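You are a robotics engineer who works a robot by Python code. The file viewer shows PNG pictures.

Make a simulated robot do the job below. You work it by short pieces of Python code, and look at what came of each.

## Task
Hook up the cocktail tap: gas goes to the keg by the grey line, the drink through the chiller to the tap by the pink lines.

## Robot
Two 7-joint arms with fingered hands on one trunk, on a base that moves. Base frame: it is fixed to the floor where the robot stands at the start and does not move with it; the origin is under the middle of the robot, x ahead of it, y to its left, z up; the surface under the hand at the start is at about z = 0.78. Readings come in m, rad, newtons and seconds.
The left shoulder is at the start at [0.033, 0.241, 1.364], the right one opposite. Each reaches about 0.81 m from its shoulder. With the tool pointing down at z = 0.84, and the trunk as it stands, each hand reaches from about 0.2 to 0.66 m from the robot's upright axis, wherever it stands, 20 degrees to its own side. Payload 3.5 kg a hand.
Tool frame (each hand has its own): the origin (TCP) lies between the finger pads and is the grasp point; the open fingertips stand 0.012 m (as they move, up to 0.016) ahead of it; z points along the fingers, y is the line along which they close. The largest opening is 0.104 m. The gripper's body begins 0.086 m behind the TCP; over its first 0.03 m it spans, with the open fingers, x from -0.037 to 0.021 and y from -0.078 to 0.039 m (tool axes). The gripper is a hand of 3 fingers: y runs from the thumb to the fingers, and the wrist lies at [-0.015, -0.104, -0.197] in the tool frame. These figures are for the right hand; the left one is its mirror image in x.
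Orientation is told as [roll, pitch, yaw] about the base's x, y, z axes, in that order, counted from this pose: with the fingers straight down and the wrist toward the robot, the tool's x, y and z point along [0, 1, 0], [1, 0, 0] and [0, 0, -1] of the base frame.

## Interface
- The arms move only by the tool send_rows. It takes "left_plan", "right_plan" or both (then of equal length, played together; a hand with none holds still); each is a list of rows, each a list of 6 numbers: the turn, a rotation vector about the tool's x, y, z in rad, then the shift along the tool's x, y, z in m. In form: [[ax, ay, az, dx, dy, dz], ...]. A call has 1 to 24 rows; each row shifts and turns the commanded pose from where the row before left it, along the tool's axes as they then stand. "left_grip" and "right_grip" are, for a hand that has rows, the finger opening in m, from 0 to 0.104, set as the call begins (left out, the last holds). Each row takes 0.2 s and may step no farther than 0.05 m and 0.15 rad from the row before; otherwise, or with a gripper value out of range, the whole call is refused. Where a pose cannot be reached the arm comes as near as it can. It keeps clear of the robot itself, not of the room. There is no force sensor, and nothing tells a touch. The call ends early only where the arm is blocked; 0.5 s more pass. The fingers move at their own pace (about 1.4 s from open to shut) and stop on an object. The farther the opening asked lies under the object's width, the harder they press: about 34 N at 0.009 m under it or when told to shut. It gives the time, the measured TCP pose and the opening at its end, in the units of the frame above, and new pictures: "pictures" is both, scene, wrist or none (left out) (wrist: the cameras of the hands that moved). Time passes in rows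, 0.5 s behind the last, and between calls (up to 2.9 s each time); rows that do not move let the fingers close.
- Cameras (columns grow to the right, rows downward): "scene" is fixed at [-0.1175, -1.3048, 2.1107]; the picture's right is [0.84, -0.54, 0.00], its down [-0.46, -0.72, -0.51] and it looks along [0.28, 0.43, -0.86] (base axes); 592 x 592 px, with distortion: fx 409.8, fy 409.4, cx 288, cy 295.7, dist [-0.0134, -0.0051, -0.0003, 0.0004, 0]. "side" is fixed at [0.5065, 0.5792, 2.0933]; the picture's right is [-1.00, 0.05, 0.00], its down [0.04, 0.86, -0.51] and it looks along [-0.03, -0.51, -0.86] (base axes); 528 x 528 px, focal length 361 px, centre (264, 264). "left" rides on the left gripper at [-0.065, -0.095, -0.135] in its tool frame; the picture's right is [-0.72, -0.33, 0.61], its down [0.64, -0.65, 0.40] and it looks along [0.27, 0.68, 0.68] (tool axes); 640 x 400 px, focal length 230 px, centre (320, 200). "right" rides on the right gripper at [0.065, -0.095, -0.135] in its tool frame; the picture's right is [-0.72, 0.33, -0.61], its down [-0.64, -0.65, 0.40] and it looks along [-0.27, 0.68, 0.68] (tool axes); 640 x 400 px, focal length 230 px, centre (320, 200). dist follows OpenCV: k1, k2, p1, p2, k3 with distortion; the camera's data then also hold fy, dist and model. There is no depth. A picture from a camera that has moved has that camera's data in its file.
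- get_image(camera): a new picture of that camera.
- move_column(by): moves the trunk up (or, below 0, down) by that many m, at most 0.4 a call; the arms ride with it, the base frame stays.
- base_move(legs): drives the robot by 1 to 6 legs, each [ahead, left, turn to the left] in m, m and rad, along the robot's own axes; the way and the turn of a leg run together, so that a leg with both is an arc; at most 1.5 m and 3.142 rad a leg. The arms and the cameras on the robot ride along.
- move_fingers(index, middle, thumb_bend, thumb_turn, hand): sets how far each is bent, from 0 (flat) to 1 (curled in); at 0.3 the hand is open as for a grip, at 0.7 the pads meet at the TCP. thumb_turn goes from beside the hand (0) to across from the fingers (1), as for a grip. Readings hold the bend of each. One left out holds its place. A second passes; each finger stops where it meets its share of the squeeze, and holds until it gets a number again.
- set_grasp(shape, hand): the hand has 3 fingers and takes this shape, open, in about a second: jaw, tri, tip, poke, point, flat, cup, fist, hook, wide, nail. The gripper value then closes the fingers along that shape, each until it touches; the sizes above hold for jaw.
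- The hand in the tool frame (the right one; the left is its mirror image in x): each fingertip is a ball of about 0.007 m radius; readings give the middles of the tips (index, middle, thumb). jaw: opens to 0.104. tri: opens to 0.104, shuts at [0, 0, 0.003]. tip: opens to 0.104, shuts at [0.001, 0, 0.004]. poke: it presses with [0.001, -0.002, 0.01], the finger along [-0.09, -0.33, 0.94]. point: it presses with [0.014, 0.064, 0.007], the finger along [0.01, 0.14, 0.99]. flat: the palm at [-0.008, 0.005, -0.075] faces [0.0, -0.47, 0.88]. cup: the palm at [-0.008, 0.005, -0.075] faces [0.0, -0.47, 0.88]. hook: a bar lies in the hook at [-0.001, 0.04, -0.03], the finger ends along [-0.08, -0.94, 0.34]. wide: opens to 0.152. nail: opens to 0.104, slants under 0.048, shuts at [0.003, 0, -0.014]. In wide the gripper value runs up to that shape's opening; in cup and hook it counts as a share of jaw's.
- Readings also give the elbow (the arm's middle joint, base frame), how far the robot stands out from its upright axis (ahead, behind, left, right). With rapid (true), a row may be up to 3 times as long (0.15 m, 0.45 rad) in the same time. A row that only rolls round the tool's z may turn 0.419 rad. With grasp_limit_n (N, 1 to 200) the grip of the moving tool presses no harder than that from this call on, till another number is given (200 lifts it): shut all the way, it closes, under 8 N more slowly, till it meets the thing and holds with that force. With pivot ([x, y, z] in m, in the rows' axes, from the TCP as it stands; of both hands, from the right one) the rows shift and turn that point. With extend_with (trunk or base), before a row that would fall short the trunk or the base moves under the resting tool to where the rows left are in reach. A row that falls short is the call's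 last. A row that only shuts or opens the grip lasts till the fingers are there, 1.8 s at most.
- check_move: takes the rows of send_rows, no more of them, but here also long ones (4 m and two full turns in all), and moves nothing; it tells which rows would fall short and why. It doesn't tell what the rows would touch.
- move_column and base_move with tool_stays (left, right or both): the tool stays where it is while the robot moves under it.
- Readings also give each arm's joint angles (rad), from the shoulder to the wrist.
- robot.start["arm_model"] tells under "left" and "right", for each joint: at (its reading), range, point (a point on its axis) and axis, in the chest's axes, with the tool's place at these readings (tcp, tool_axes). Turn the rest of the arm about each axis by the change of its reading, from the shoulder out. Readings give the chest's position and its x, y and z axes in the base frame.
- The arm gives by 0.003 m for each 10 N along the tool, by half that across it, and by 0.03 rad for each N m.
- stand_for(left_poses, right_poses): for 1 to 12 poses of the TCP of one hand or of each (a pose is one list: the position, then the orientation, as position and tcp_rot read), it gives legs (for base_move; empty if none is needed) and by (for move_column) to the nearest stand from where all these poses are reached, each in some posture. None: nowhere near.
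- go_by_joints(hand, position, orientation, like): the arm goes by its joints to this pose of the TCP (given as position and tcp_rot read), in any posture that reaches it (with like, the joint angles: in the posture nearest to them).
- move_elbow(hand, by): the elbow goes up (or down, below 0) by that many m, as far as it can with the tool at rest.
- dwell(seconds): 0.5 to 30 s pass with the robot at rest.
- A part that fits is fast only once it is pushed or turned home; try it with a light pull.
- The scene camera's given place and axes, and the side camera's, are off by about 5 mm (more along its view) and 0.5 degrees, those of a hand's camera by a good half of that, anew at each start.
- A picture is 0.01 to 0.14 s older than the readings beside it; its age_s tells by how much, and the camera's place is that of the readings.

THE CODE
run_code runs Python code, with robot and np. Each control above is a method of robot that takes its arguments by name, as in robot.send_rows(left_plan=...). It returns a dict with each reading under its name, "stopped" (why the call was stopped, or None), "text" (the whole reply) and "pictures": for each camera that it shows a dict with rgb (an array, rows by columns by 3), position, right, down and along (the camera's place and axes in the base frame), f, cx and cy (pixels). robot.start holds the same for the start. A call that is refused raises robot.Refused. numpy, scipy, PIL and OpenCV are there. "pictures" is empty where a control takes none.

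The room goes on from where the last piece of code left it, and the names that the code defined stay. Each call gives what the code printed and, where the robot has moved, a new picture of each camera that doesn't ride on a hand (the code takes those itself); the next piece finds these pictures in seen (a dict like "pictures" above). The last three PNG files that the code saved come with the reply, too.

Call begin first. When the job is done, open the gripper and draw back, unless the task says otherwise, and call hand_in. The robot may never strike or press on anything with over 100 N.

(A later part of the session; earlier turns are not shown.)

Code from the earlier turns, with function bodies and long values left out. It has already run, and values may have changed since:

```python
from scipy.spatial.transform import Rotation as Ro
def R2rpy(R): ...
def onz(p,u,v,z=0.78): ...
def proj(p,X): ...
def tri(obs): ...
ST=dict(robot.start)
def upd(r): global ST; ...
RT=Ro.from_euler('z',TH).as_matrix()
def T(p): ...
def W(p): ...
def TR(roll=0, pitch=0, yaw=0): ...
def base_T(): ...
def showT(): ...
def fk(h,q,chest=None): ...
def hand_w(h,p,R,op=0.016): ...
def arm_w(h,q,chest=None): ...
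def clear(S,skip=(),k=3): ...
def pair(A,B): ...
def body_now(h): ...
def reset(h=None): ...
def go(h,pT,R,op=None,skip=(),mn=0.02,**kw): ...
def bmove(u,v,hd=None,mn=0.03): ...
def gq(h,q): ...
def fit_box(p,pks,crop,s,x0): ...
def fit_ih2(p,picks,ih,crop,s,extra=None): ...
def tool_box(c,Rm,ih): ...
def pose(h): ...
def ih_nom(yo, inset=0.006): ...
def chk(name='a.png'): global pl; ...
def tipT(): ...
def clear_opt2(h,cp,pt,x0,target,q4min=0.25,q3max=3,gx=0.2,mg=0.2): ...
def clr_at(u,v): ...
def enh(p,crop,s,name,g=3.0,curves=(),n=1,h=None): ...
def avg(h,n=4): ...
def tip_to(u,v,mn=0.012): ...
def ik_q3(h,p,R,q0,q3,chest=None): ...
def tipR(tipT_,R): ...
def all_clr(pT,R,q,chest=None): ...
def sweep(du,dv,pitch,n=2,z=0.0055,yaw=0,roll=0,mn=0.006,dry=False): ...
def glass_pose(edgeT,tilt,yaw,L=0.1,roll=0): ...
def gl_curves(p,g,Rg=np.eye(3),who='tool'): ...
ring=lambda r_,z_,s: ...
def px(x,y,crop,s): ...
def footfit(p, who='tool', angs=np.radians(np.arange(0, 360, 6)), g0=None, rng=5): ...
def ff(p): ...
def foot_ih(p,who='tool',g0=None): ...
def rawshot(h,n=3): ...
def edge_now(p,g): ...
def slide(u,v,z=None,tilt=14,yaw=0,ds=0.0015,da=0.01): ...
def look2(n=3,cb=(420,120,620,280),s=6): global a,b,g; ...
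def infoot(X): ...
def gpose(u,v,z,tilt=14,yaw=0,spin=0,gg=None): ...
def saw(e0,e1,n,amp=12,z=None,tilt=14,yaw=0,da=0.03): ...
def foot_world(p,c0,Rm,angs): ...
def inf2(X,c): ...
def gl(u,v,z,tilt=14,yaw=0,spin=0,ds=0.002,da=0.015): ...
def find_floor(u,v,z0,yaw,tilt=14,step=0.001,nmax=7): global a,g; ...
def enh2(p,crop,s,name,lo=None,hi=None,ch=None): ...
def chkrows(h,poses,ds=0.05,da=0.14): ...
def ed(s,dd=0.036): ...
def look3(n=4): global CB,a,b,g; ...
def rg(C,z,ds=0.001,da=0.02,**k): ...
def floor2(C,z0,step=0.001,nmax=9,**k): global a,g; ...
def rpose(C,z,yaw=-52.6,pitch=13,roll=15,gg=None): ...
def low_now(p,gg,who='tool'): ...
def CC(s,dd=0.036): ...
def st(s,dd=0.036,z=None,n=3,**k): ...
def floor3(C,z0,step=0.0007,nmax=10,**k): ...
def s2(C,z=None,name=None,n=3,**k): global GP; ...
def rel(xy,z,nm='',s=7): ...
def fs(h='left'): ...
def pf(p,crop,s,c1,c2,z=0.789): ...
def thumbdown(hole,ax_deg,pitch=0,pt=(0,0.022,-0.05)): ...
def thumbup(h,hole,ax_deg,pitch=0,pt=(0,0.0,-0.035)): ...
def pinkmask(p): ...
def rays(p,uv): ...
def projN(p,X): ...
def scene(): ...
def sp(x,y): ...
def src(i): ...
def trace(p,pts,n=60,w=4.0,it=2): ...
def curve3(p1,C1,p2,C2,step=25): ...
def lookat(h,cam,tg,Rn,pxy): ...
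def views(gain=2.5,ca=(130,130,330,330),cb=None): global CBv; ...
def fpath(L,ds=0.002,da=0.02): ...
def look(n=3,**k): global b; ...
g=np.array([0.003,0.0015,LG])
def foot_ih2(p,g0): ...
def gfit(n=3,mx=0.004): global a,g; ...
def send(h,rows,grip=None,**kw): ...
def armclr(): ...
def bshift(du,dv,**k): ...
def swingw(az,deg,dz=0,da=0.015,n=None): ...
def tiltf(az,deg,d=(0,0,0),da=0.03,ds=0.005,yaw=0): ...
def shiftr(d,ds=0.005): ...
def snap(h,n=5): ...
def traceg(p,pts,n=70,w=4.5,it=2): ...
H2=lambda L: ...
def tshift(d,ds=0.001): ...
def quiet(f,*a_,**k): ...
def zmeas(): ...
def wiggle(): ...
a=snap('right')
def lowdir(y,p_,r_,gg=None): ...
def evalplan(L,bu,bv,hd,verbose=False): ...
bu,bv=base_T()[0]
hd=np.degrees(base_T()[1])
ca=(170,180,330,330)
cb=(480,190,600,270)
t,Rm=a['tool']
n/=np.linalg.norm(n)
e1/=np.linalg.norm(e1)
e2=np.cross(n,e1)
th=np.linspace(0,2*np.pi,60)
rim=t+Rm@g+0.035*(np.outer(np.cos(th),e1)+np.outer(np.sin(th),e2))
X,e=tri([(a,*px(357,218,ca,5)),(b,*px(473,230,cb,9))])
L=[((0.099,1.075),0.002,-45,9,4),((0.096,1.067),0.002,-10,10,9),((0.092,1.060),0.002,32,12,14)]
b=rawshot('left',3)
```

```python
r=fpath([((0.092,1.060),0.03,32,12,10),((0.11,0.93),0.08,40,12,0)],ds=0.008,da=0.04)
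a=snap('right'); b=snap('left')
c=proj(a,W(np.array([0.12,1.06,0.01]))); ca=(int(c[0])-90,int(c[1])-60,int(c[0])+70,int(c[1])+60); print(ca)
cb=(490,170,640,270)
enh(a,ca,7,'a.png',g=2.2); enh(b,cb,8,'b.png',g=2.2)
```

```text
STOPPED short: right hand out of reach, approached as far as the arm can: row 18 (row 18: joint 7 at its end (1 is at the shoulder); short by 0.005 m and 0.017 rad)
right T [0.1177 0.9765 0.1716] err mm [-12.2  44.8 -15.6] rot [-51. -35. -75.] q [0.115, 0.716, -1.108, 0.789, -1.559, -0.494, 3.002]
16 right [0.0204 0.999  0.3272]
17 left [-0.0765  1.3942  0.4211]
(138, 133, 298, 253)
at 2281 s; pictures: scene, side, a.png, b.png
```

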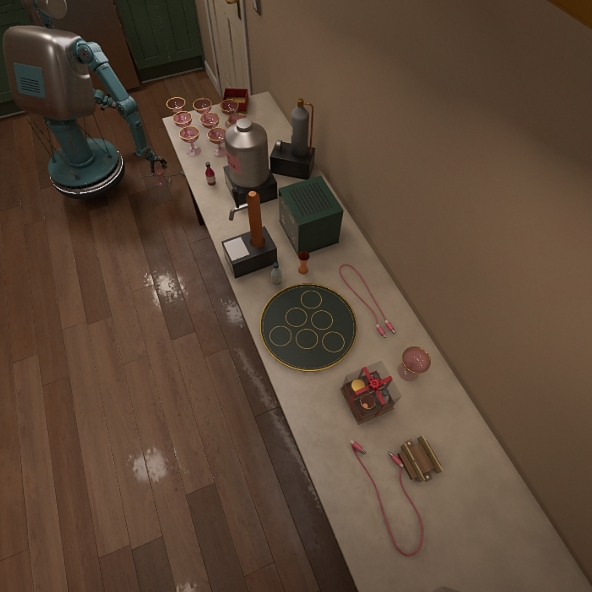

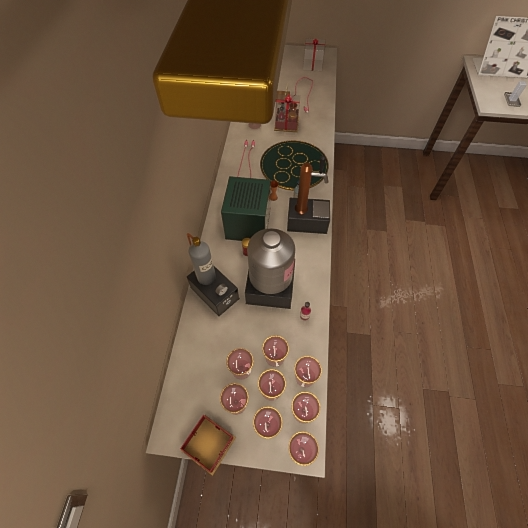

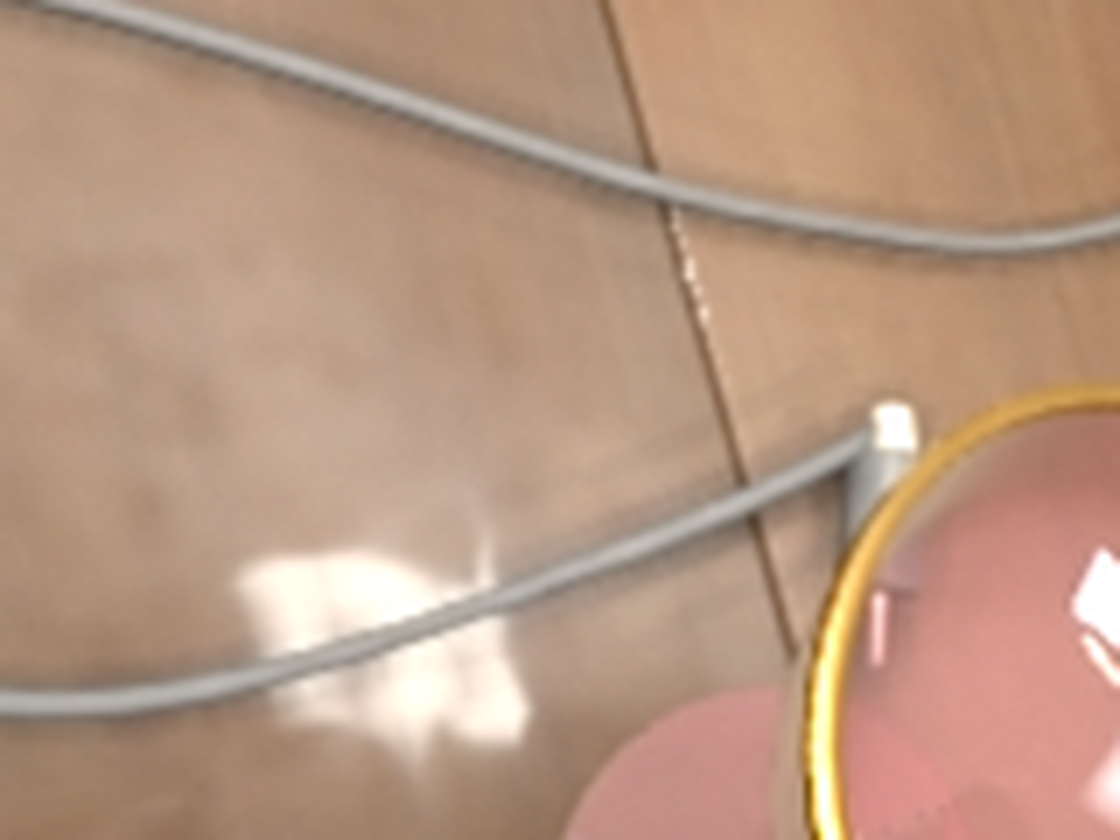

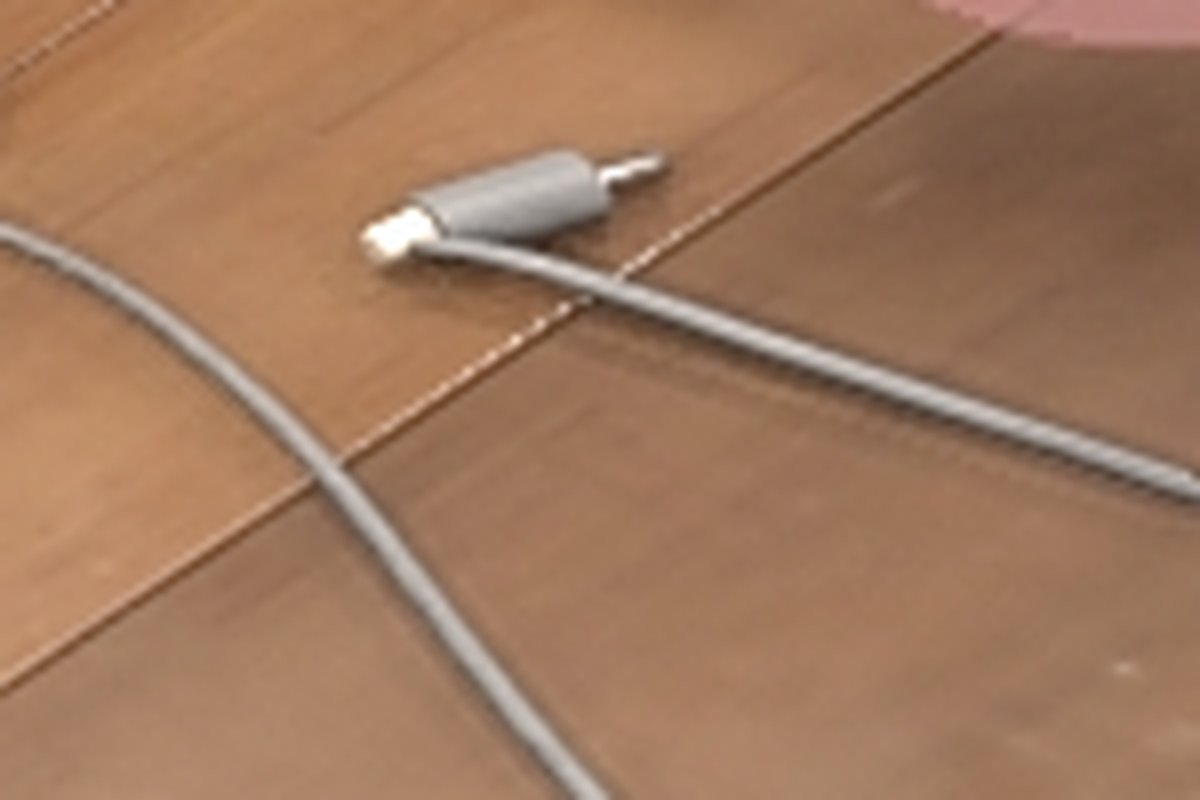

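```python
for nm,pa,pb in [('pin tip',(877,664),(664,161)),('boot',(894,426),(400,236))]:
    X,e=tri([(a,*px(*pa,ca,7)),(b,*px(*pb,cb,8))]); print(nm,T(X).round(4),e)
As=traceg(a,[px(x,y,ca,7) for x,y in [(860,445),(750,500),(620,556),(490,607),(340,655),(180,690),(20,704)]],n=40,w=3)
Bs=traceg(b,[px(x,y,cb,8) for x,y in [(450,246),(540,266),(650,303),(800,355),(1000,422),(1190,488)]],n=40,w=2.5)
print(curve3(b,Bs,a,As,25).round(4))
Al=traceg(a,[px(x,y,ca,7) for x,y in [(80,5),(250,55),(450,120),(650,185),(800,220),(980,243),(1110,228)]],n=40,w=3)
Bl=traceg(b,[px(x,y,cb,8) for x,y in [(10,235),(130,300),(240,385),(330,470),(420,590),(520,715),(590,795)]],n=40,w=2.5)
print(curve3(b,Bl,a,Al,40).round(4))
```

```text
pin tip [0.1533 1.0022 0.0102] [array([-0.3,  0.1]), array([-0.3, -0.2])]
boot [0.1711 1.0497 0.0123] [array([-0.2,  0.1]), array([-0.2, -0.1])]
[[  0.1631   1.0454   0.0148   0.7445   0.4909   0.    ]
 [  0.1549   1.0441   0.0136   0.0883   0.6627  16.    ]
 [  0.1469   1.0428   0.0124   0.1078   0.667   34.    ]
 [  0.1392   1.0415   0.0112   0.1624   0.6588  52.    ]
 [  0.1318   1.0402   0.01     0.0685   0.6871  69.    ]
 [  0.1244   1.0391   0.009    0.0862   0.6988  87.    ]
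 [  0.1173   1.0379   0.008    0.1138   0.6949 104.    ]
 [  0.1104   1.0368   0.007    0.1086   0.7012 122.    ]
 [  0.1036   1.0359   0.0064   0.072    0.725  139.    ]
 [  0.0971   1.0349   0.0056   0.0688   0.7236 156.    ]
 [  0.0906   1.0342   0.0052   0.1094   0.7261 173.    ]
 [  0.0844   1.0332   0.0046   0.1044   0.7331 190.    ]
 [  0.0782   1.0327   0.0044   0.0533   0.7467 207.    ]
 [  0.0722   1.032    0.0042   0.0247   0.7598 224.    ]
 [  0.0664   1.0316   0.0042   0.1156   0.7528 241.    ]
 [  0.0607   1.0311   0.0042   0.1274   0.7518 257.    ]]
[[  0.2358   1.0882   0.0034   0.095    0.5419 386.    ]
 [  0.214    1.0888   0.0046   0.0548   0.5611 357.    ]
 [  0.1934   1.0919   0.005    0.0968   0.541  326.    ]
 [  0.1741   1.0968   0.0048   0.1158   0.524  294.    ]
 [  0.1556   1.1033   0.0046   0.1534   0.5047 259.    ]
 [  0.1383   1.1105   0.0042   0.0208   0.5281 224.    ]
 [  0.122    1.1182   0.0038   0.0978   0.5054 188.    ]
 [  0.1065   1.1262   0.0038   0.0717   0.5324 151.    ]
 [  0.092    1.1337   0.0038   0.1042   0.5292 114.    ]
 [  0.0787   1.1404   0.0036   0.1053   0.5616  79.    ]]
at 2281 s; pictures: none, as the robot has not moved
```

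```python
enh(a,(0,60,340,360),3.5,'a.png',g=2.2)
L=[((0.135,1.082),0.001,-10,12,-9),((0.128,1.045),0.001,-10,12,-9),((0.124,1.04),0.002,-10,12,0),((0.122,1.035),0.004,-10,10,12),((0.12,1.03),0.01,-10,7,22)]
for gx in (0.0115,0.004): print([lowdir(*l[2:],np.array([gx,0.0045,0.1013])) for l in L])
for B in [(-0.305,1.07,hd),(-0.305,1.09,hd),(-0.305,1.05,hd)]:
    print(B); evalplan(L,*B,True)
```

```text
[(np.float64(-67.4), np.float64(18.4)), (np.float64(-67.4), np.float64(18.4)), (np.float64(-43.1), np.float64(11.9)), (np.float64(24.5), np.float64(9.7)), (np.float64(62.0), np.float64(16.3))]
[(np.float64(-58.5), np.float64(15.1)), (np.float64(-58.5), np.float64(15.1)), (np.float64(-22.8), np.float64(10.3)), (np.float64(40.5), np.float64(12.6)), (np.float64(65.8), np.float64(20.4))]
(-0.305, 1.07, np.float64(48.93059570417231))
(0.135, 1.082) 0.001 [ 0.43  0.16 -0.2   0.2   0.95  0.28  0.35] [0.    0.397 0.386 0.394] wr [0.078 1.017 0.319]
(0.128, 1.045) 0.001 [ 0.38  0.2  -0.3   0.2   0.9   0.3   0.51] [0.    0.388 0.386 0.362] wr [0.071 0.98  0.319]
(0.124, 1.04) 0.002 [ 0.34  0.24 -0.49  0.45 -1.01 -0.35  2.53] [0.448 0.392 0.384 0.374] wr [0.076 1.022 0.324]
(0.122, 1.035) 0.004 [ 0.45  0.14 -0.41  0.37 -0.81 -0.55  2.13] [0.366 0.395 0.379 0.406] wr [0.074 1.082 0.321]
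(0.12, 1.03) 0.01 [ 0.57  0.04 -0.42  0.2  -0.81 -0.72  2.06] [0.    0.394 0.375 0.426] wr [0.065 1.131 0.317]
(-0.305, 1.09, np.float64(48.93059570417231))
(0.135, 1.082) 0.001 [ 0.41  0.19 -0.25  0.2   0.92  0.28  0.44] [0.    0.396 0.39  0.394] wr [0.078 1.017 0.319]
(0.128, 1.045) 0.001 [ 0.36  0.23 -0.34  0.2   0.87  0.32  0.6 ] [0.    0.389 0.392 0.363] wr [0.071 0.98  0.319]
(0.124, 1.04) 0.002 [ 0.48  0.16 -0.14  0.05  1.03  0.29  0.15] [0.055 0.391 0.387 0.392] wr [0.076 1.022 0.324]
(0.122, 1.035) 0.004 [ 0.41  0.19 -0.52  0.41 -0.73 -0.55  2.16] [0.405 0.391 0.379 0.411] wr [0.074 1.082 0.321]
(0.12, 1.03) 0.01 [ 0.55  0.07 -0.53  0.2  -0.73 -0.7   2.09] [0.    0.389 0.372 0.44 ] wr [0.065 1.131 0.317]
(-0.305, 1.05, np.float64(48.93059570417231))
(0.135, 1.082) 0.001 [0.46 0.09 0.34 0.21 0.37 0.23 0.38] [0.21  0.399 0.384 0.393] wr [0.078 1.017 0.319]
(0.128, 1.045) 0.001 [0.4  0.13 0.22 0.2  0.33 0.27 0.56] [0.    0.389 0.382 0.362] wr [0.071 0.98  0.319]
(0.124, 1.04) 0.002 [ 0.36  0.21 -0.45  0.47 -0.95 -0.38  2.43] [0.465 0.394 0.382 0.365] wr [0.076 1.022 0.324]
(0.122, 1.035) 0.004 [ 0.5   0.1  -0.4   0.31 -0.83 -0.56  2.13] [0.305 0.399 0.38  0.399] wr [0.074 1.082 0.321]
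(0.12, 1.03) 0.01 [ 0.6   0.01 -0.39  0.2  -0.83 -0.74  2.03] [0.    0.4   0.378 0.411] wr [0.065 1.131 0.317]
at 2281 s; pictures: a.png
```

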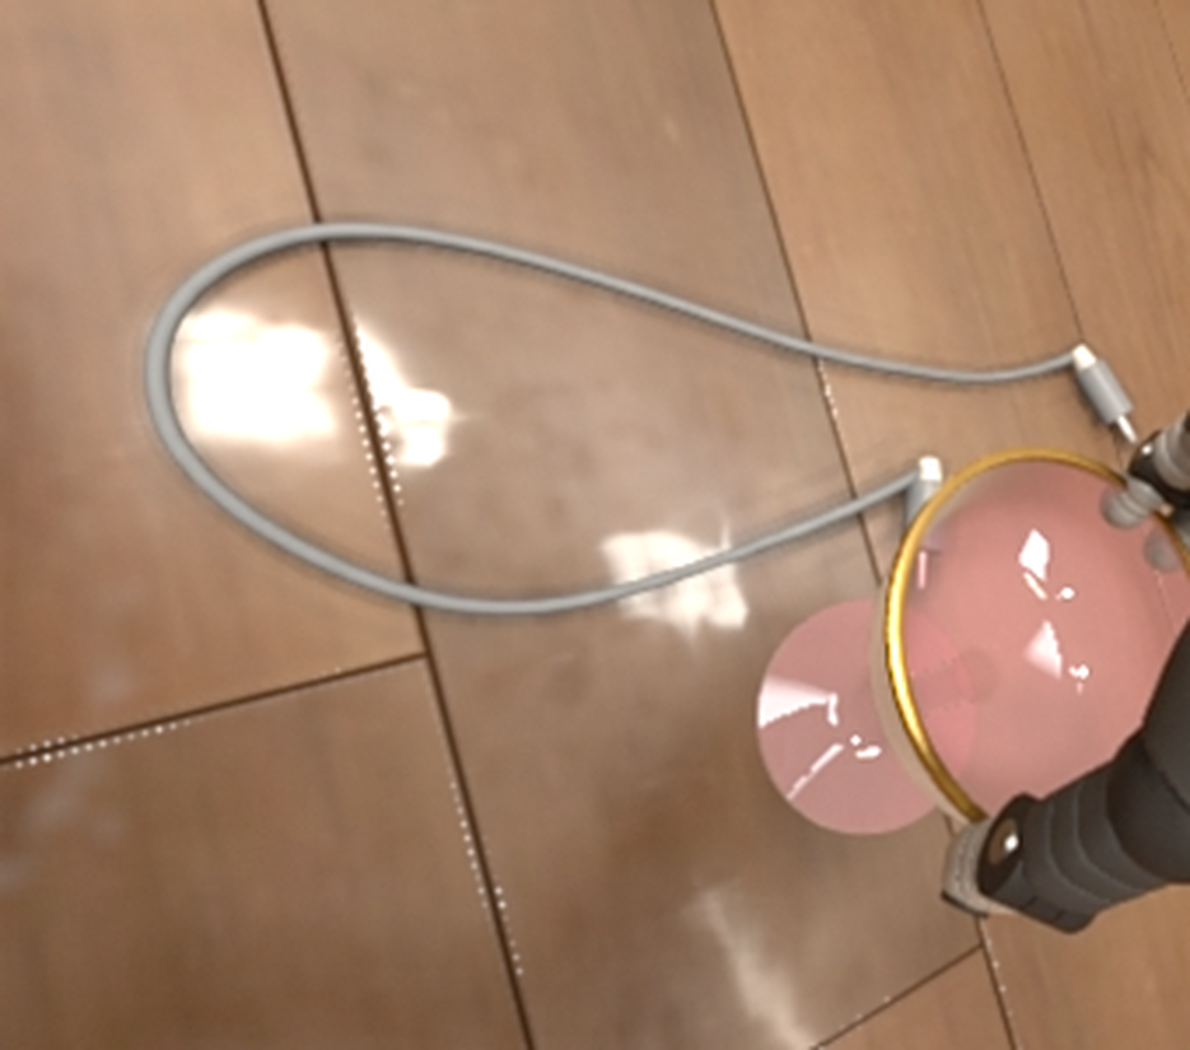

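```python
ca=(0,60,340,360)
LP=traceg(a,[px(x,y,ca,3.5) for x,y in [(905,480),(760,545),(620,595),(500,607),(380,585),(260,525),(180,445),(156,370),(185,295),(260,247),(360,232),(500,252),(660,298),(820,350),(950,376),(1060,362)]],n=120,w=3.5)
LOOP=np.array([T(onz(a,*q,0.003))[:2] for q in LP]); sl=np.r_[0,np.cumsum(np.linalg.norm(np.diff(LOOP,axis=0),axis=1))]
for i in range(0,400,20): print(round(sl[i],3),LOOP[i].round(3))
print(sl[-1])
def lclr(u,v): return np.hypot(LOOP[:,0]-u,LOOP[:,1]-v).min()-0.243
def wristof(c,z,y,p_,r_):
    p,R=rpose(c,z,yaw=y,pitch=p_,roll=r_); return p+T(R@np.array([-0.015,-0.104,-0.197])),p+T(R@np.array([0.065,-0.095,-0.135]))
L=[((0.135,1.082),0.001,-12,12,-7),((0.127,1.045),0.001,-12,12,-7),((0.124,1.04),0.002,-12,12,0),((0.122,1.035),0.004,-12,10,12),((0.12,1.03),0.008,-12,8,20)]
Wr=np.array([wristof(*l)[0] for l in L]); Cm=np.array([wristof(*l)[1] for l in L]); print(Wr.round(3))
res=[]
for u in np.arange(-0.32,-0.15,0.005):
  for v in np.arange(0.82,1.12,0.005):
    if lclr(u,v)<0.02 or np.hypot(Wr[:,0]-u,Wr[:,1]-v).min()<0.30 or np.hypot(Cm[:,0]-u,Cm[:,1]-v).min()<0.29: continue
    for h_ in range(45,95,2):
        az=np.radians(h_-51.6); s=np.array([u+0.306*np.cos(az),v+0.306*np.sin(az),0.896]); res.append((np.linalg.norm(Wr-s,axis=1).max(),u,v,h_))
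res=np.array(sorted(res))
for h_ in (55,61,67,73,79): print(res[res[:,3]==h_][0].round(4))
```

```text
0.0 [0.164 1.046]
0.04 [0.124 1.039]
0.075 [0.09  1.034]
0.105 [0.06  1.031]
0.132 [0.033 1.032]
0.156 [0.01  1.039]
0.179 [-0.008  1.052]
0.201 [-0.024  1.068]
0.224 [-0.035  1.088]
0.248 [-0.041  1.112]
0.276 [-0.034  1.138]
0.3 [-0.017  1.156]
0.323 [0.004 1.163]
0.345 [0.026 1.161]
0.37 [0.05  1.154]
0.397 [0.075 1.143]
0.427 [0.102 1.129]
0.461 [0.132 1.114]
0.499 [0.167 1.1  ]
0.543 [0.21 1.09]
0.5945109202557417
[[0.078 1.029 0.32 ]
 [0.07  0.992 0.32 ]
 [0.075 1.023 0.324]
 [0.076 1.083 0.321]
 [0.072 1.122 0.318]]
[ 0.5844 -0.3     1.045  55.    ]
[ 0.5836 -0.29    1.015  61.    ]
[ 0.5834 -0.28    0.985  67.    ]
[ 0.5827 -0.26    0.95   73.    ]
[ 0.5823 -0.245   0.925  79.    ]
at 2281 s; pictures: none, as the robot has not moved
```

```python
r=fpath([((0.12,1.03),0.10,36,12,5),((0.10,1.08),0.14,14,12,3)],ds=0.015,da=0.06)
bmove(-0.3175,1.1655,73.5)
bmove(-0.33,0.925)
bmove(-0.242,0.925)
showT()
```

```text
right T [0.1198 1.0798 0.2462] err mm [ 2.4  1.8 -0.7] rot [-5.  3.  0.] q [0.003, 0.915, -0.906, 1.569, -0.506, -0.784, 2.171]
bchk [(0.284, 'table'), (0.3033, 'legFL'), (0.3045, 'apron')]
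base [-0.3187  1.1653] 72.9
bchk [(0.2257, 'table'), (0.2457, 'legFL'), (0.2473, 'apron')]
base [-0.3288  0.9217] 72.9
bchk [(0.2164, 'table'), (0.2319, 'legFL'), (0.2338, 'apron')]
base [-0.2439  0.9314] 72.9
left T [-0.0002  1.3003  0.3024] rpy [-15.9 -15.5  18.9] open 0.0151 q [0.885, 0.113, -1.491, 1.059, 0.319, -0.08, 0.49] elb [-0.3872  1.2963  0.6194]
right T [0.191  1.0268 0.2459] rpy [-3.1 12.2 37.7] open 0.076 q [0.003, 0.913, -0.906, 1.567, -0.508, -0.78, 2.171] elb [0.2311 0.8934 0.7108]
base (array([-0.2439,  0.9314]), 1.272) chest [-0.1951  1.0905  0.9068] t 2288.9
at 2289 s; pictures: scene, side
```

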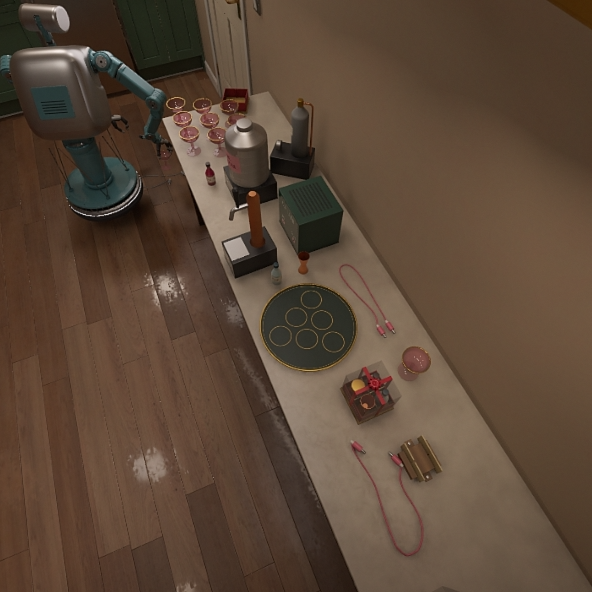

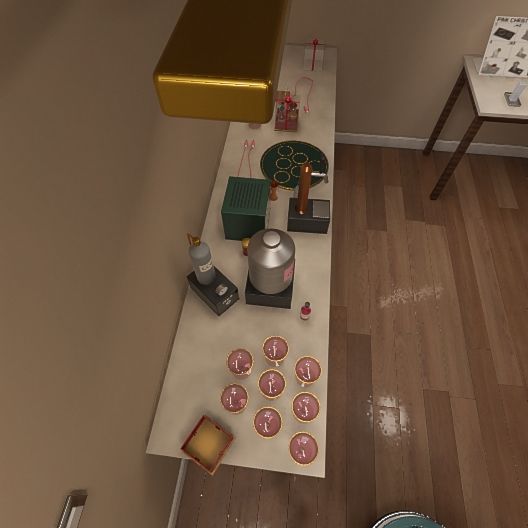

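```python
bu,bv=base_T()[0]; hd=np.degrees(base_T()[1]); print(lclr(bu,bv))
from scipy.optimize import least_squares
def ik3(h,p,R,q3,q0):
    def f(x):
        q=np.r_[x[:2],q3,x[2:]]; pp,RR,_,_=fk(h,q); return np.r_[pp-p,0.2*Ro.from_matrix(RR@R.T).as_rotvec()]
    x0=np.r_[q0[:2],q0[3:]]; s=least_squares(f,x0); return np.r_[s.x[:2],q3,s.x[2:]],np.abs(s.fun).max()
L=[((0.135,1.085),0.10,-12,12,-7),((0.135,1.085),0.03,-12,12,-7),((0.135,1.082),0.001,-12,12,-7),((0.127,1.045),0.001,-12,12,-7),((0.124,1.04),0.002,-12,12,0),((0.122,1.035),0.004,-12,10,12),((0.12,1.03),0.011,-12,8,20)]
for q3 in (-0.8,-0.3,0.3,0.8):
    q=np.array([0.1,0.2,q3,1.3,1.5,0.3,0.0]); print('q3',q3)
    for l in L:
        p,R=rpose(l[0],l[1],yaw=l[2],pitch=l[3],roll=l[4]); q0=q.copy(); q0[3]=max(q0[3],0.6); q,e=ik3('right',W(p),R,q3,q0); print('  ',q.round(2),'%.4f'%e)
```

```text
0.016052561872724358
q3 -0.8
   [ 0.06  0.61 -0.8   1.41  2.77  0.98 -0.42] 0.0000
   [ 0.21  0.38 -0.8   0.88  2.62  0.72 -0.32] 0.0000
   [ 0.35  0.22 -0.8   0.45  2.4   0.53 -0.1 ] 0.0000
   [ 0.3   0.21 -0.8   0.41  2.26  0.51  0.06] 0.0000
   [ 0.31  0.25 -0.8   0.53  2.62  0.59 -0.35] 0.0000
   [ 0.44  0.19 -0.8   0.44  2.93  0.73 -0.75] 0.0000
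   [ 0.58  0.08 -0.8   0.2   3.02  0.78 -0.9 ] 0.0001
q3 -0.3
   [-0.13  0.33 -0.3   1.41  2.63  0.83 -0.82] 0.0000
   [ 0.1   0.21 -0.3   0.88  2.4   0.59 -0.61] 0.0000
   [ 0.29  0.13 -0.3   0.45  2.05  0.44 -0.25] 0.0000
   [ 0.24  0.13 -0.3   0.41  1.87  0.42 -0.06] 0.0000
   [ 0.24  0.14 -0.3   0.53  2.31  0.51 -0.56] 0.0000
   [ 0.39  0.1  -0.3   0.44  2.56  0.69 -0.9 ] 0.0000
   [ 0.56  0.04 -0.3   0.2   2.57  0.76 -0.97] 0.0001
q3 0.3
   [-0.13 -0.13  0.3   1.41  2.58  0.56 -1.49] 0.0000
   [ 0.1  -0.06  0.3   0.88  2.18  0.37 -1.02] 0.0000
   [ 0.29  0.    0.3   0.45  1.53  0.3  -0.34] 0.0000
   [ 0.24  0.01  0.3   0.41  1.27  0.29 -0.06] 0.0000
   [ 0.24 -0.01  0.3   0.53  1.9   0.36 -0.76] 0.0000
   [ 0.39 -0.03  0.3   0.44  2.08  0.59 -1.06] 0.0000
   [ 0.56 -0.02  0.3   0.2   2.01  0.71 -1.03] 0.0001
q3 0.8
   [ 0.06 -0.43  0.8   1.41  2.83  0.4  -2.24] 0.0000
   [ 0.21 -0.24  0.8   0.88  2.18  0.17 -1.52] 0.0000
   [ 0.35 -0.09  0.8   0.45  0.87  0.19 -0.16] 0.0000
   [ 0.3  -0.07  0.8   0.41  0.52  0.21  0.21] 0.0000
   [ 0.31 -0.12  0.8   0.53  1.46  0.22 -0.82] 0.0000
   [ 0.44 -0.12  0.8   0.44  1.64  0.48 -1.12] 0.0000
   [ 0.58 -0.06  0.8   0.2   1.53  0.66 -1.05] 0.0001
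at 2289 s; pictures: none, as the robot has not moved
```

```python
pL,RL=lookat('left',(-0.19,1.27,0.42),(0.08,1.06,0.0),TR(-16,-16,0),(520,215))
print(pL,np.degrees(R2rpy(RT.T@RL)))
go('left',pL,RL,mn=0.02)
p,R=rpose((0.135,1.085),0.12,yaw=-12,pitch=12,roll=-3)
qT,e=ik3('right',W(p),R,0.05,np.array([-0.14,0.05,0.05,1.5,2.58,0.68,-1.2])); print(qT.round(2),e)
qa=np.array(ST['right_joint angles']); O=body_now('left')
for t in np.linspace(0,1,9):
    qq=qa+t*(qT-qa); pp,RR,_,_=fk('right',qq); S=np.vstack([hand_w('right',pp,RR,0.08),arm_w('right',qq)])
    print(T(pp+RR@g).round(3),np.degrees(R2rpy(RT.T@RR)).round(0),round(pair(S,O),3),clear(S)[0])
```

```text
[-0.0618  1.3131  0.3052] [-10.3173 -15.0647   1.4886]
sim left ikerr 0.0000 [(0.7349, 'h:legFL'), (0.7759, 'h:table'), (0.7825, 'h:apron'), (0.7837, 'a:legFL')] other 0.252 q [ 1.17  0.25 -1.9   1.18  0.39  0.06  0.58]
left T [-0.0588  1.3131  0.3037] err mm [ 3.  -0.1 -1.5] fk [ 0.5  1.  -2. ] rot [0. 1. 0.] open 0.0151
[-0.18  0.06  0.05  1.53  2.65  0.83 -1.32] 1.891884382487774e-08
[0.173 1.02  0.145] [-3. 12. 38.] 0.263 (0.2134, 'table')
[0.059 1.02  0.142] [ 5. 28. 42.] 0.235 (0.2117, 'table')
[-0.034  1.079  0.17 ] [24. 33. 52.] 0.204 (0.2129, 'table')
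[-0.072  1.173  0.211] [41. 26. 56.] 0.125 (0.2176, 'table')
[-0.041  1.267  0.245] [48. 14. 48.] 0.088 (0.2254, 'table')
[0.045 1.317 0.253] [47.  5. 32.] 0.1 (0.2361, 'table')
[0.141 1.293 0.225] [38.  0. 14.] 0.156 (0.2495, 'table')
[0.185 1.2   0.173] [22.  2. -0.] 0.171 (0.2651, 'table')
[0.135 1.085 0.128] [  3.  12. -12.] 0.181 (0.2826, 'table')
at 2290 s; pictures: scene, side
```

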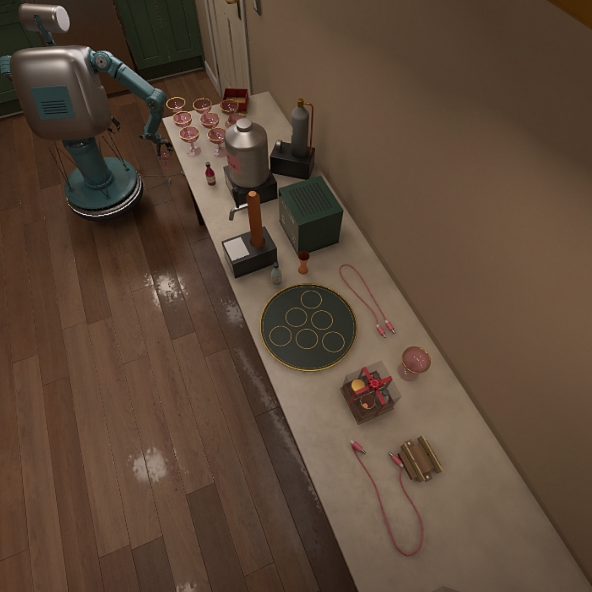

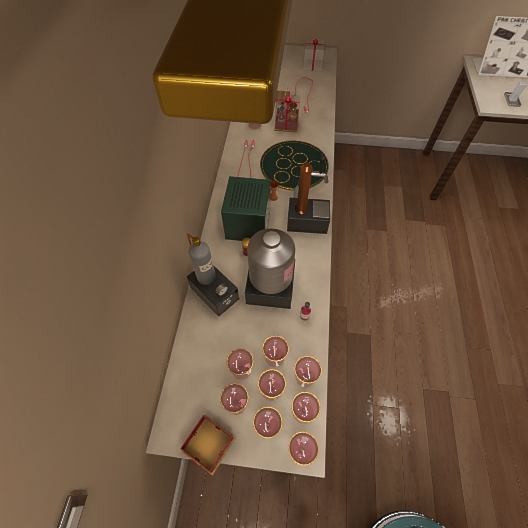

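```python
def jchk(qs,n=5):
    qa=np.array(ST['right_joint angles']); O=body_now('left')
    for qb in qs:
        for t in np.linspace(0,1,n)[1:]:
            qq=qa+t*(np.array(qb)-qa); pp,RR,_,_=fk('right',qq); S=np.vstack([hand_w('right',pp,RR,0.08),arm_w('right',qq)])
            cam=T(pp+RR@np.array([0.065,-0.095,-0.135]))
            print(T(pp+RR@g).round(3),np.degrees(R2rpy(RT.T@RR)).round(0),round(pair(S,O),3),clear(S)[0],'camr %.3f'%np.hypot(cam[0]-bu,cam[1]-bv))
        qa=np.array(qb); print('-')
W1=[0.0,0.6,-0.5,1.35,-0.5,-0.1,1.3]; W2=[0.0,0.5,-0.3,1.35,2.2,0.15,-1.3]
jchk([W1,W2,qT])
```

```text
[0.144 1.05  0.133] [ 1. 14. 48.] 0.247 (0.2154, 'table') camr 0.348
[0.122 1.081 0.126] [ 5. 14. 58.] 0.236 (0.2191, 'table') camr 0.343
[0.105 1.112 0.124] [ 9. 10. 67.] 0.223 (0.2247, 'table') camr 0.340
[0.094 1.144 0.124] [11.  5. 75.] 0.195 (0.2319, 'table') camr 0.339
-
[0.081 1.167 0.135] [15.  3. 74.] 0.182 (0.2346, 'table') camr 0.345
[0.091 1.203 0.148] [17. -1. 70.] 0.182 (0.2375, 'table') camr 0.357
[0.124 1.226 0.153] [16. -4. 64.] 0.198 (0.2403, 'table') camr 0.374
[0.155 1.221 0.147] [13. -3. 57.] 0.193 (0.2433, 'table') camr 0.391
-
[0.167 1.217 0.146] [14. -1. 40.] 0.172 (0.2483, 'table') camr 0.395
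[0.172 1.188 0.141] [13.  2. 23.] 0.165 (0.2566, 'table') camr 0.400
[0.163 1.142 0.134] [9. 7. 6.] 0.169 (0.2681, 'table') camr 0.401
[0.135 1.085 0.128] [  3.  12. -12.] 0.181 (0.2826, 'table') camr 0.396
-
at 2290 s; pictures: none, as the robot has not moved
```

```python
for qq in (W1,W2,qT):
    pp,RR,_,_=fk('right',qq)
    r=upd(robot.go_by_joints(hand='right',position=pp.tolist(),orientation=R2rpy(RR).tolist(),like=list(map(float,qq)))); reset('right')
    print(r['stopped'],ST['right_joint angles'],ST['right_opening'])
    if r['stopped'] or np.abs(np.array(ST['right_joint angles'])-qq).max()>0.9: break
upd(robot.dwell(seconds=0.5)); gfit(3,0.02); b=rawshot('left',3); print(g,low_now(a,g))
enh(a,(100,100,400,380),3.5,'a.png',g=2.2); enh(b,(340,60,640,360),3.5,'b.png',g=2.2); showT()
```

```text
None [-0.005, 0.595, -0.496, 1.353, -0.538, -0.105, 1.33] 0.0762
Traceback (most recent call last):
  File "code452", line 3, in <module>
    r=upd(robot.go_by_joints(hand='right',position=pp.tolist(),orientation=R2rpy(RR).tolist(),like=list(map(float,qq)))); reset('right')
          ~~~~~~~~~~~~~~~~~~^^^^^^^^^^^^^^^^^^^^^^^^^^^^^^^^^^^^^^^^^^^^^^^^^^^^^^^^^^^^^^^^^^^^^^^^^^^^^^^^^^^^^^^^^^^
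Refused: it found no way there; nothing moved
at 2292 s; pictures: scene, side
```

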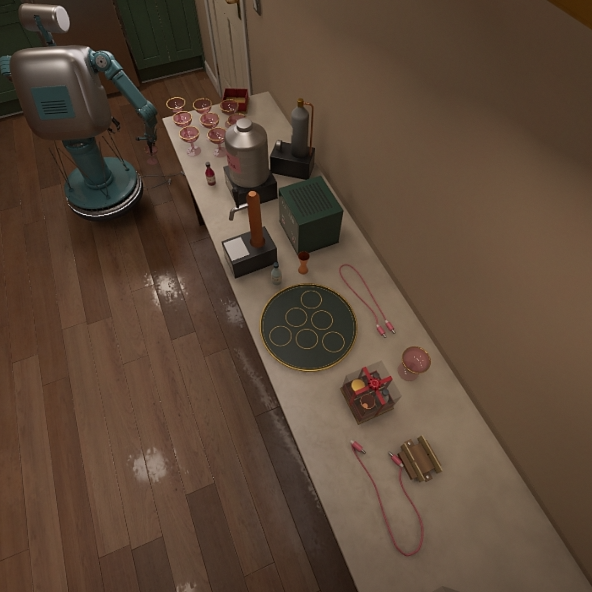

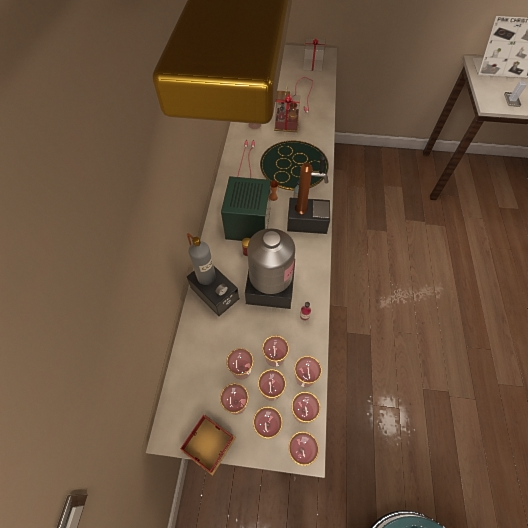

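```python
HP=[[0.0,0.58,-0.45,1.35,-0.3,0.22,1.1],[0.0,0.55,-0.4,1.35,0.5,0.22,0.3],[0.0,0.52,-0.35,1.35,1.3,0.22,-0.45],[0.0,0.45,-0.3,1.35,2.1,0.3,-1.1]]
jchk(HP+[qT],3)
def hop(qq):
    pp,RR,_,_=fk('right',qq)
    r=upd(robot.go_by_joints(hand='right',position=pp.tolist(),orientation=R2rpy(RR).tolist(),like=list(map(float,qq)))); reset('right')
    print(r['stopped'],ST['right_joint angles'],ST['right_opening']); return r
```

```text
[0.062 1.174 0.145] [17.  0. 79.] 0.162 (0.2327, 'table') camr 0.336
[0.038 1.21  0.174] [24. -7. 80.] 0.133 (0.2341, 'table') camr 0.338
-
[0.066 1.237 0.179] [ 21. -11.  76.] 0.146 (0.2357, 'table') camr 0.348
[0.098 1.252 0.179] [ 18. -13.  71.] 0.167 (0.2374, 'table') camr 0.359
-
[0.129 1.257 0.176] [ 16. -13.  66.] 0.192 (0.2392, 'table') camr 0.371
[0.154 1.252 0.168] [ 14. -11.  61.] 0.193 (0.2409, 'table') camr 0.382
-
[0.168 1.246 0.16 ] [14. -9. 53.] 0.182 (0.2453, 'table') camr 0.390
[0.169 1.229 0.146] [13. -4. 46.] 0.174 (0.2501, 'table') camr 0.395
-
[0.18  1.183 0.14 ] [12.  2. 17.] 0.162 (0.2613, 'table') camr 0.403
[0.135 1.085 0.128] [  3.  12. -12.] 0.182 (0.2826, 'table') camr 0.396
-
at 2292 s; pictures: none, as the robot has not moved
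```

```python
HP=[[0.0,0.58,-0.45,1.25,-0.1,0.12,1.0],[0.0,0.55,-0.4,1.3,0.7,0.2,0.2],[0.0,0.52,-0.35,1.35,1.4,0.22,-0.55],[0.0,0.45,-0.3,1.35,2.1,0.3,-1.1]]
for qq in HP+[qT]:
    try: r=hop(qq)
    except robot.Refused as e: print('refused',e,qq); break
    if r['stopped']: break
showT()
```

```text
None [-0.003, 0.574, -0.443, 1.244, -0.108, 0.127, 1.004] 0.0769
None [-0.007, 0.538, -0.377, 1.302, 0.606, 0.187, 0.276] 0.0769
None [-0.003, 0.515, -0.346, 1.351, 1.398, 0.22, -0.553] 0.0769
None [0.012, 0.487, -0.361, 1.354, 2.101, 0.342, -1.047] 0.0769
None [-0.183, 0.068, 0.033, 1.531, 2.648, 0.838, -1.292] 0.0769
left T [-0.0586  1.313   0.3039] rpy [-10.4 -15.    1.5] open 0.0151 q [1.171, 0.243, -1.915, 1.164, 0.424, 0.073, 0.553] elb [-0.4079  1.3636  0.6591]
right T [0.1476 1.0646 0.2271] rpy [  3.2  12.  -11.9] open 0.0769 q [-0.183, 0.068, 0.033, 1.531, 2.648, 0.838, -1.292] elb [0.0151 0.8716 0.646 ]
base (array([-0.2434,  0.9315]), 1.272) chest [-0.1937  1.0912  0.9077] t 2299.8
at 2300 s; pictures: scene, side
```

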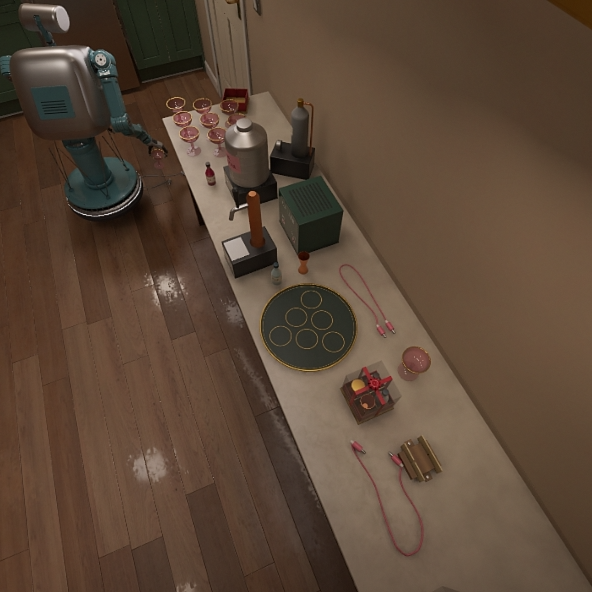

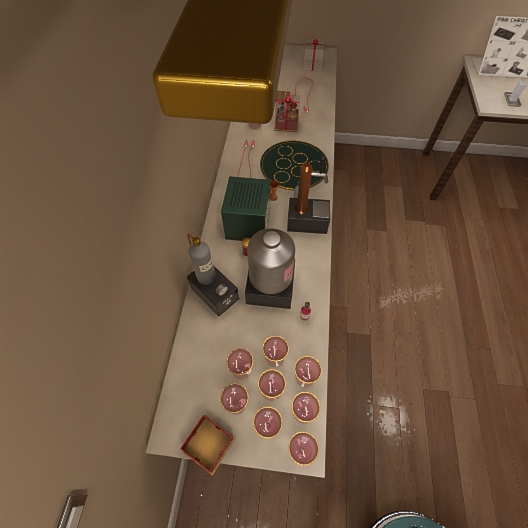

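```python
r=fpath([((0.125,1.085),0.02,-12,12,-7)],ds=0.012,da=0.04)
upd(robot.dwell(seconds=0.5)); gfit(3,0.02); b=rawshot('left',3); print(g,low_now(a,g))
L=[((0.135,1.082),0.001,-12,12,-7),((0.127,1.045),0.001,-12,12,-7),((0.124,1.04),0.002,-12,12,0),((0.122,1.035),0.004,-12,10,12),((0.12,1.03),0.012,-12,8,20)]
print(chkrows('right',[rpose(c,z,yaw=y,pitch=p_,roll=r_) for c,z,y,p_,r_ in L],ds=0.02,da=0.05))
enh(a,(140,150,360,360),5,'a.png',g=2.2); enh(b,(430,100,640,300),5,'b.png',g=2.2); showT()
```

```text
right T [0.1361 1.0591 0.128 ] err mm [0.2 0.6 0. ] rot [-1. -4.  6.] q [0.124, 0.07, -0.051, 0.778, 2.168, 0.48, -0.661]
[0.0055 0.0049 0.1013] [  0.1236   1.0781   0.021   13.7922 -57.6635]
every row is in reach
right fingertips at the last pose, as now bent (base frame): [[0.354, 1.006, 0.109], [0.348, 0.991, 0.114], [0.266, 1.037, 0.124]]
left T [-0.0587  1.313   0.3038] rpy [-10.4 -15.    1.5] open 0.0151 q [1.171, 0.246, -1.911, 1.171, 0.424, 0.068, 0.552] elb [-0.4105  1.3671  0.6592]
right T [0.1358 1.059  0.1284] rpy [  6.9  11.7 -11. ] open 0.0769 q [0.122, 0.07, -0.051, 0.78, 2.169, 0.48, -0.663] elb [0.037  0.9538 0.6048]
base (array([-0.2434,  0.9315]), 1.272) chest [-0.1924  1.091   0.9067] t 2302.5
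at 2303 s; pictures: scene, side, a.png, b.png
```

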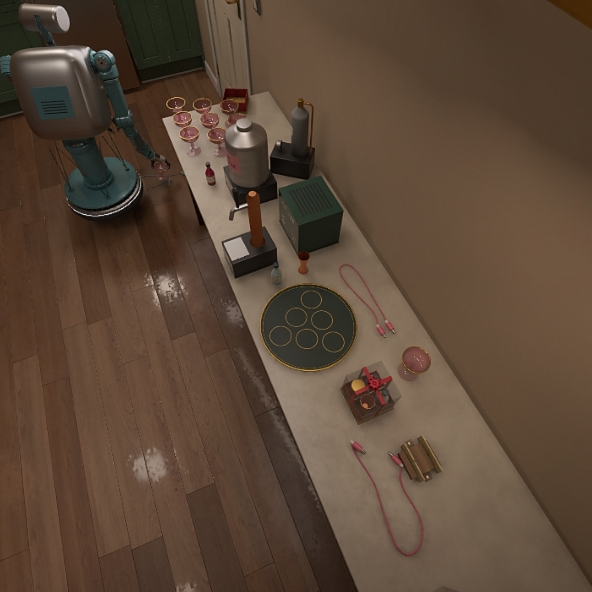

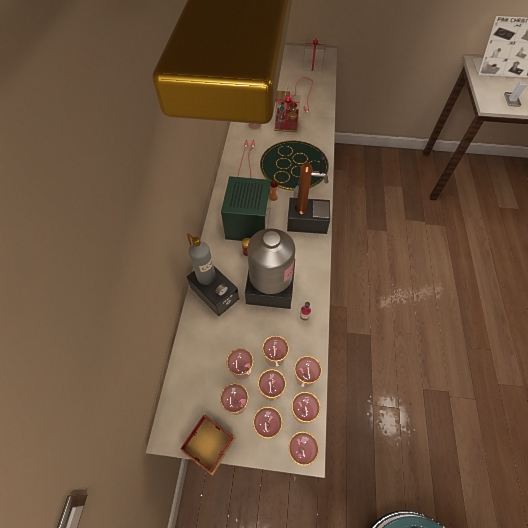

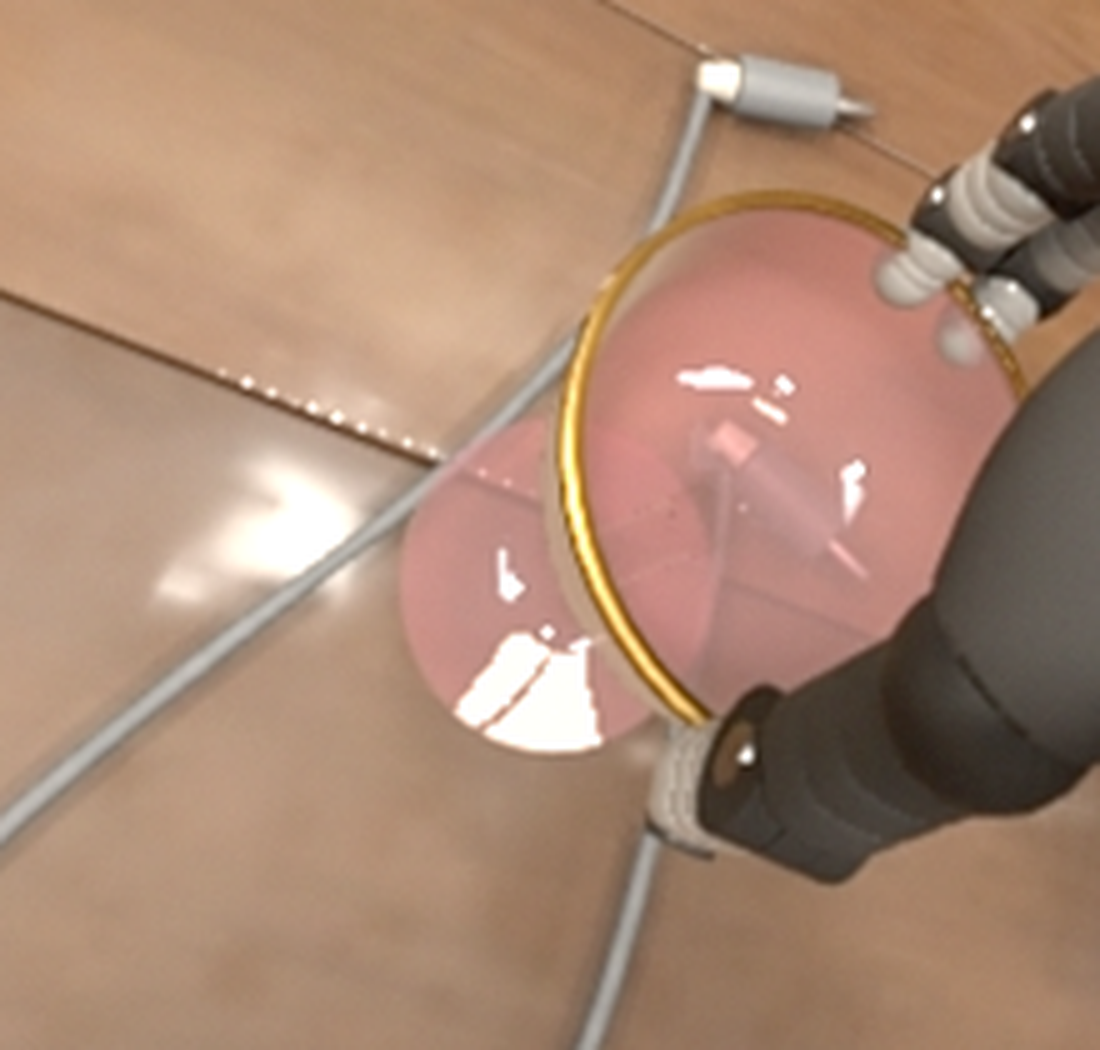

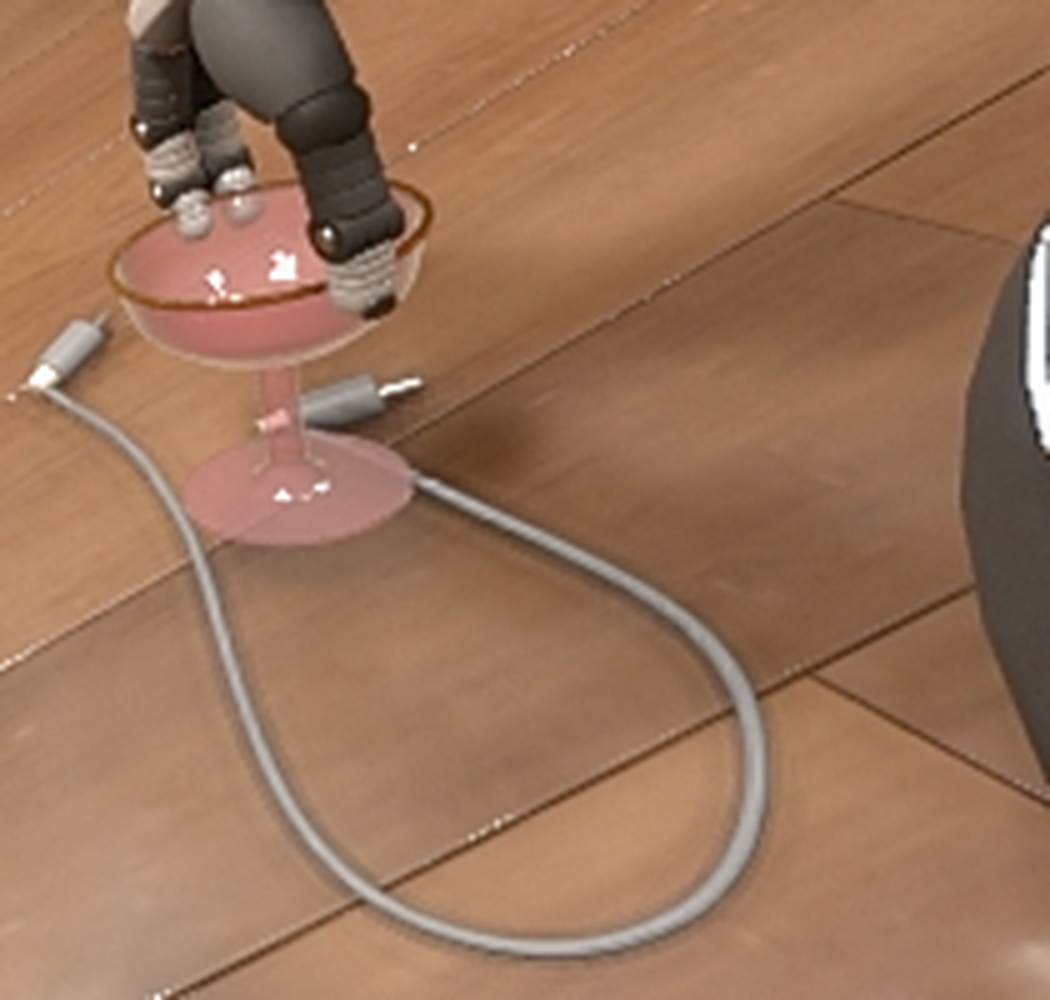

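```python
ca=(140,150,360,360)
print('boot',T(onz(a,*px(733,440,ca,5),0.011)),'pin',T(onz(a,*px(865,575,ca,5),0.009)),'hose',T(onz(a,*px(720,540,ca,5),0.009)),T(onz(a,*px(650,850,ca,5),0.003)))
r=rg((0.131,1.084),0.003,ds=0.002,yaw=-14,pitch=12,roll=-7)
upd(robot.dwell(seconds=0.5)); d=wiggle()
look(gain=2.2,ca=(170,180,330,330)); enh(a,(170,180,330,330),7,'a.png',g=2.2); enh(b,(450,150,570,240),9,'b.png',g=2.2)
```

```text
boot [0.1707 1.0493 0.011 ] pin [0.1521 1.0028 0.009 ] hose [0.1463 1.0431 0.009 ] [0.077  1.0324 0.003 ]
right T [0.1417 1.0637 0.1105] err mm [-0.7  0.8  0.3] fk [ 0.1 -1.   0.3] rot [-6. -3.  7.] open 0.0774
cmd 0.1102 tcp 0.1105 z 0.0034 0.0039 dgx -0.0001 [0.0054 0.0051 0.1013] 0.0779 0.501
g [0.0053 0.0051 0.1013] low [  0.131    1.0832   0.0032  13.5496 -59.601 ] open 0.0779
at 2309 s; pictures: scene, side, a.png, b.png
```

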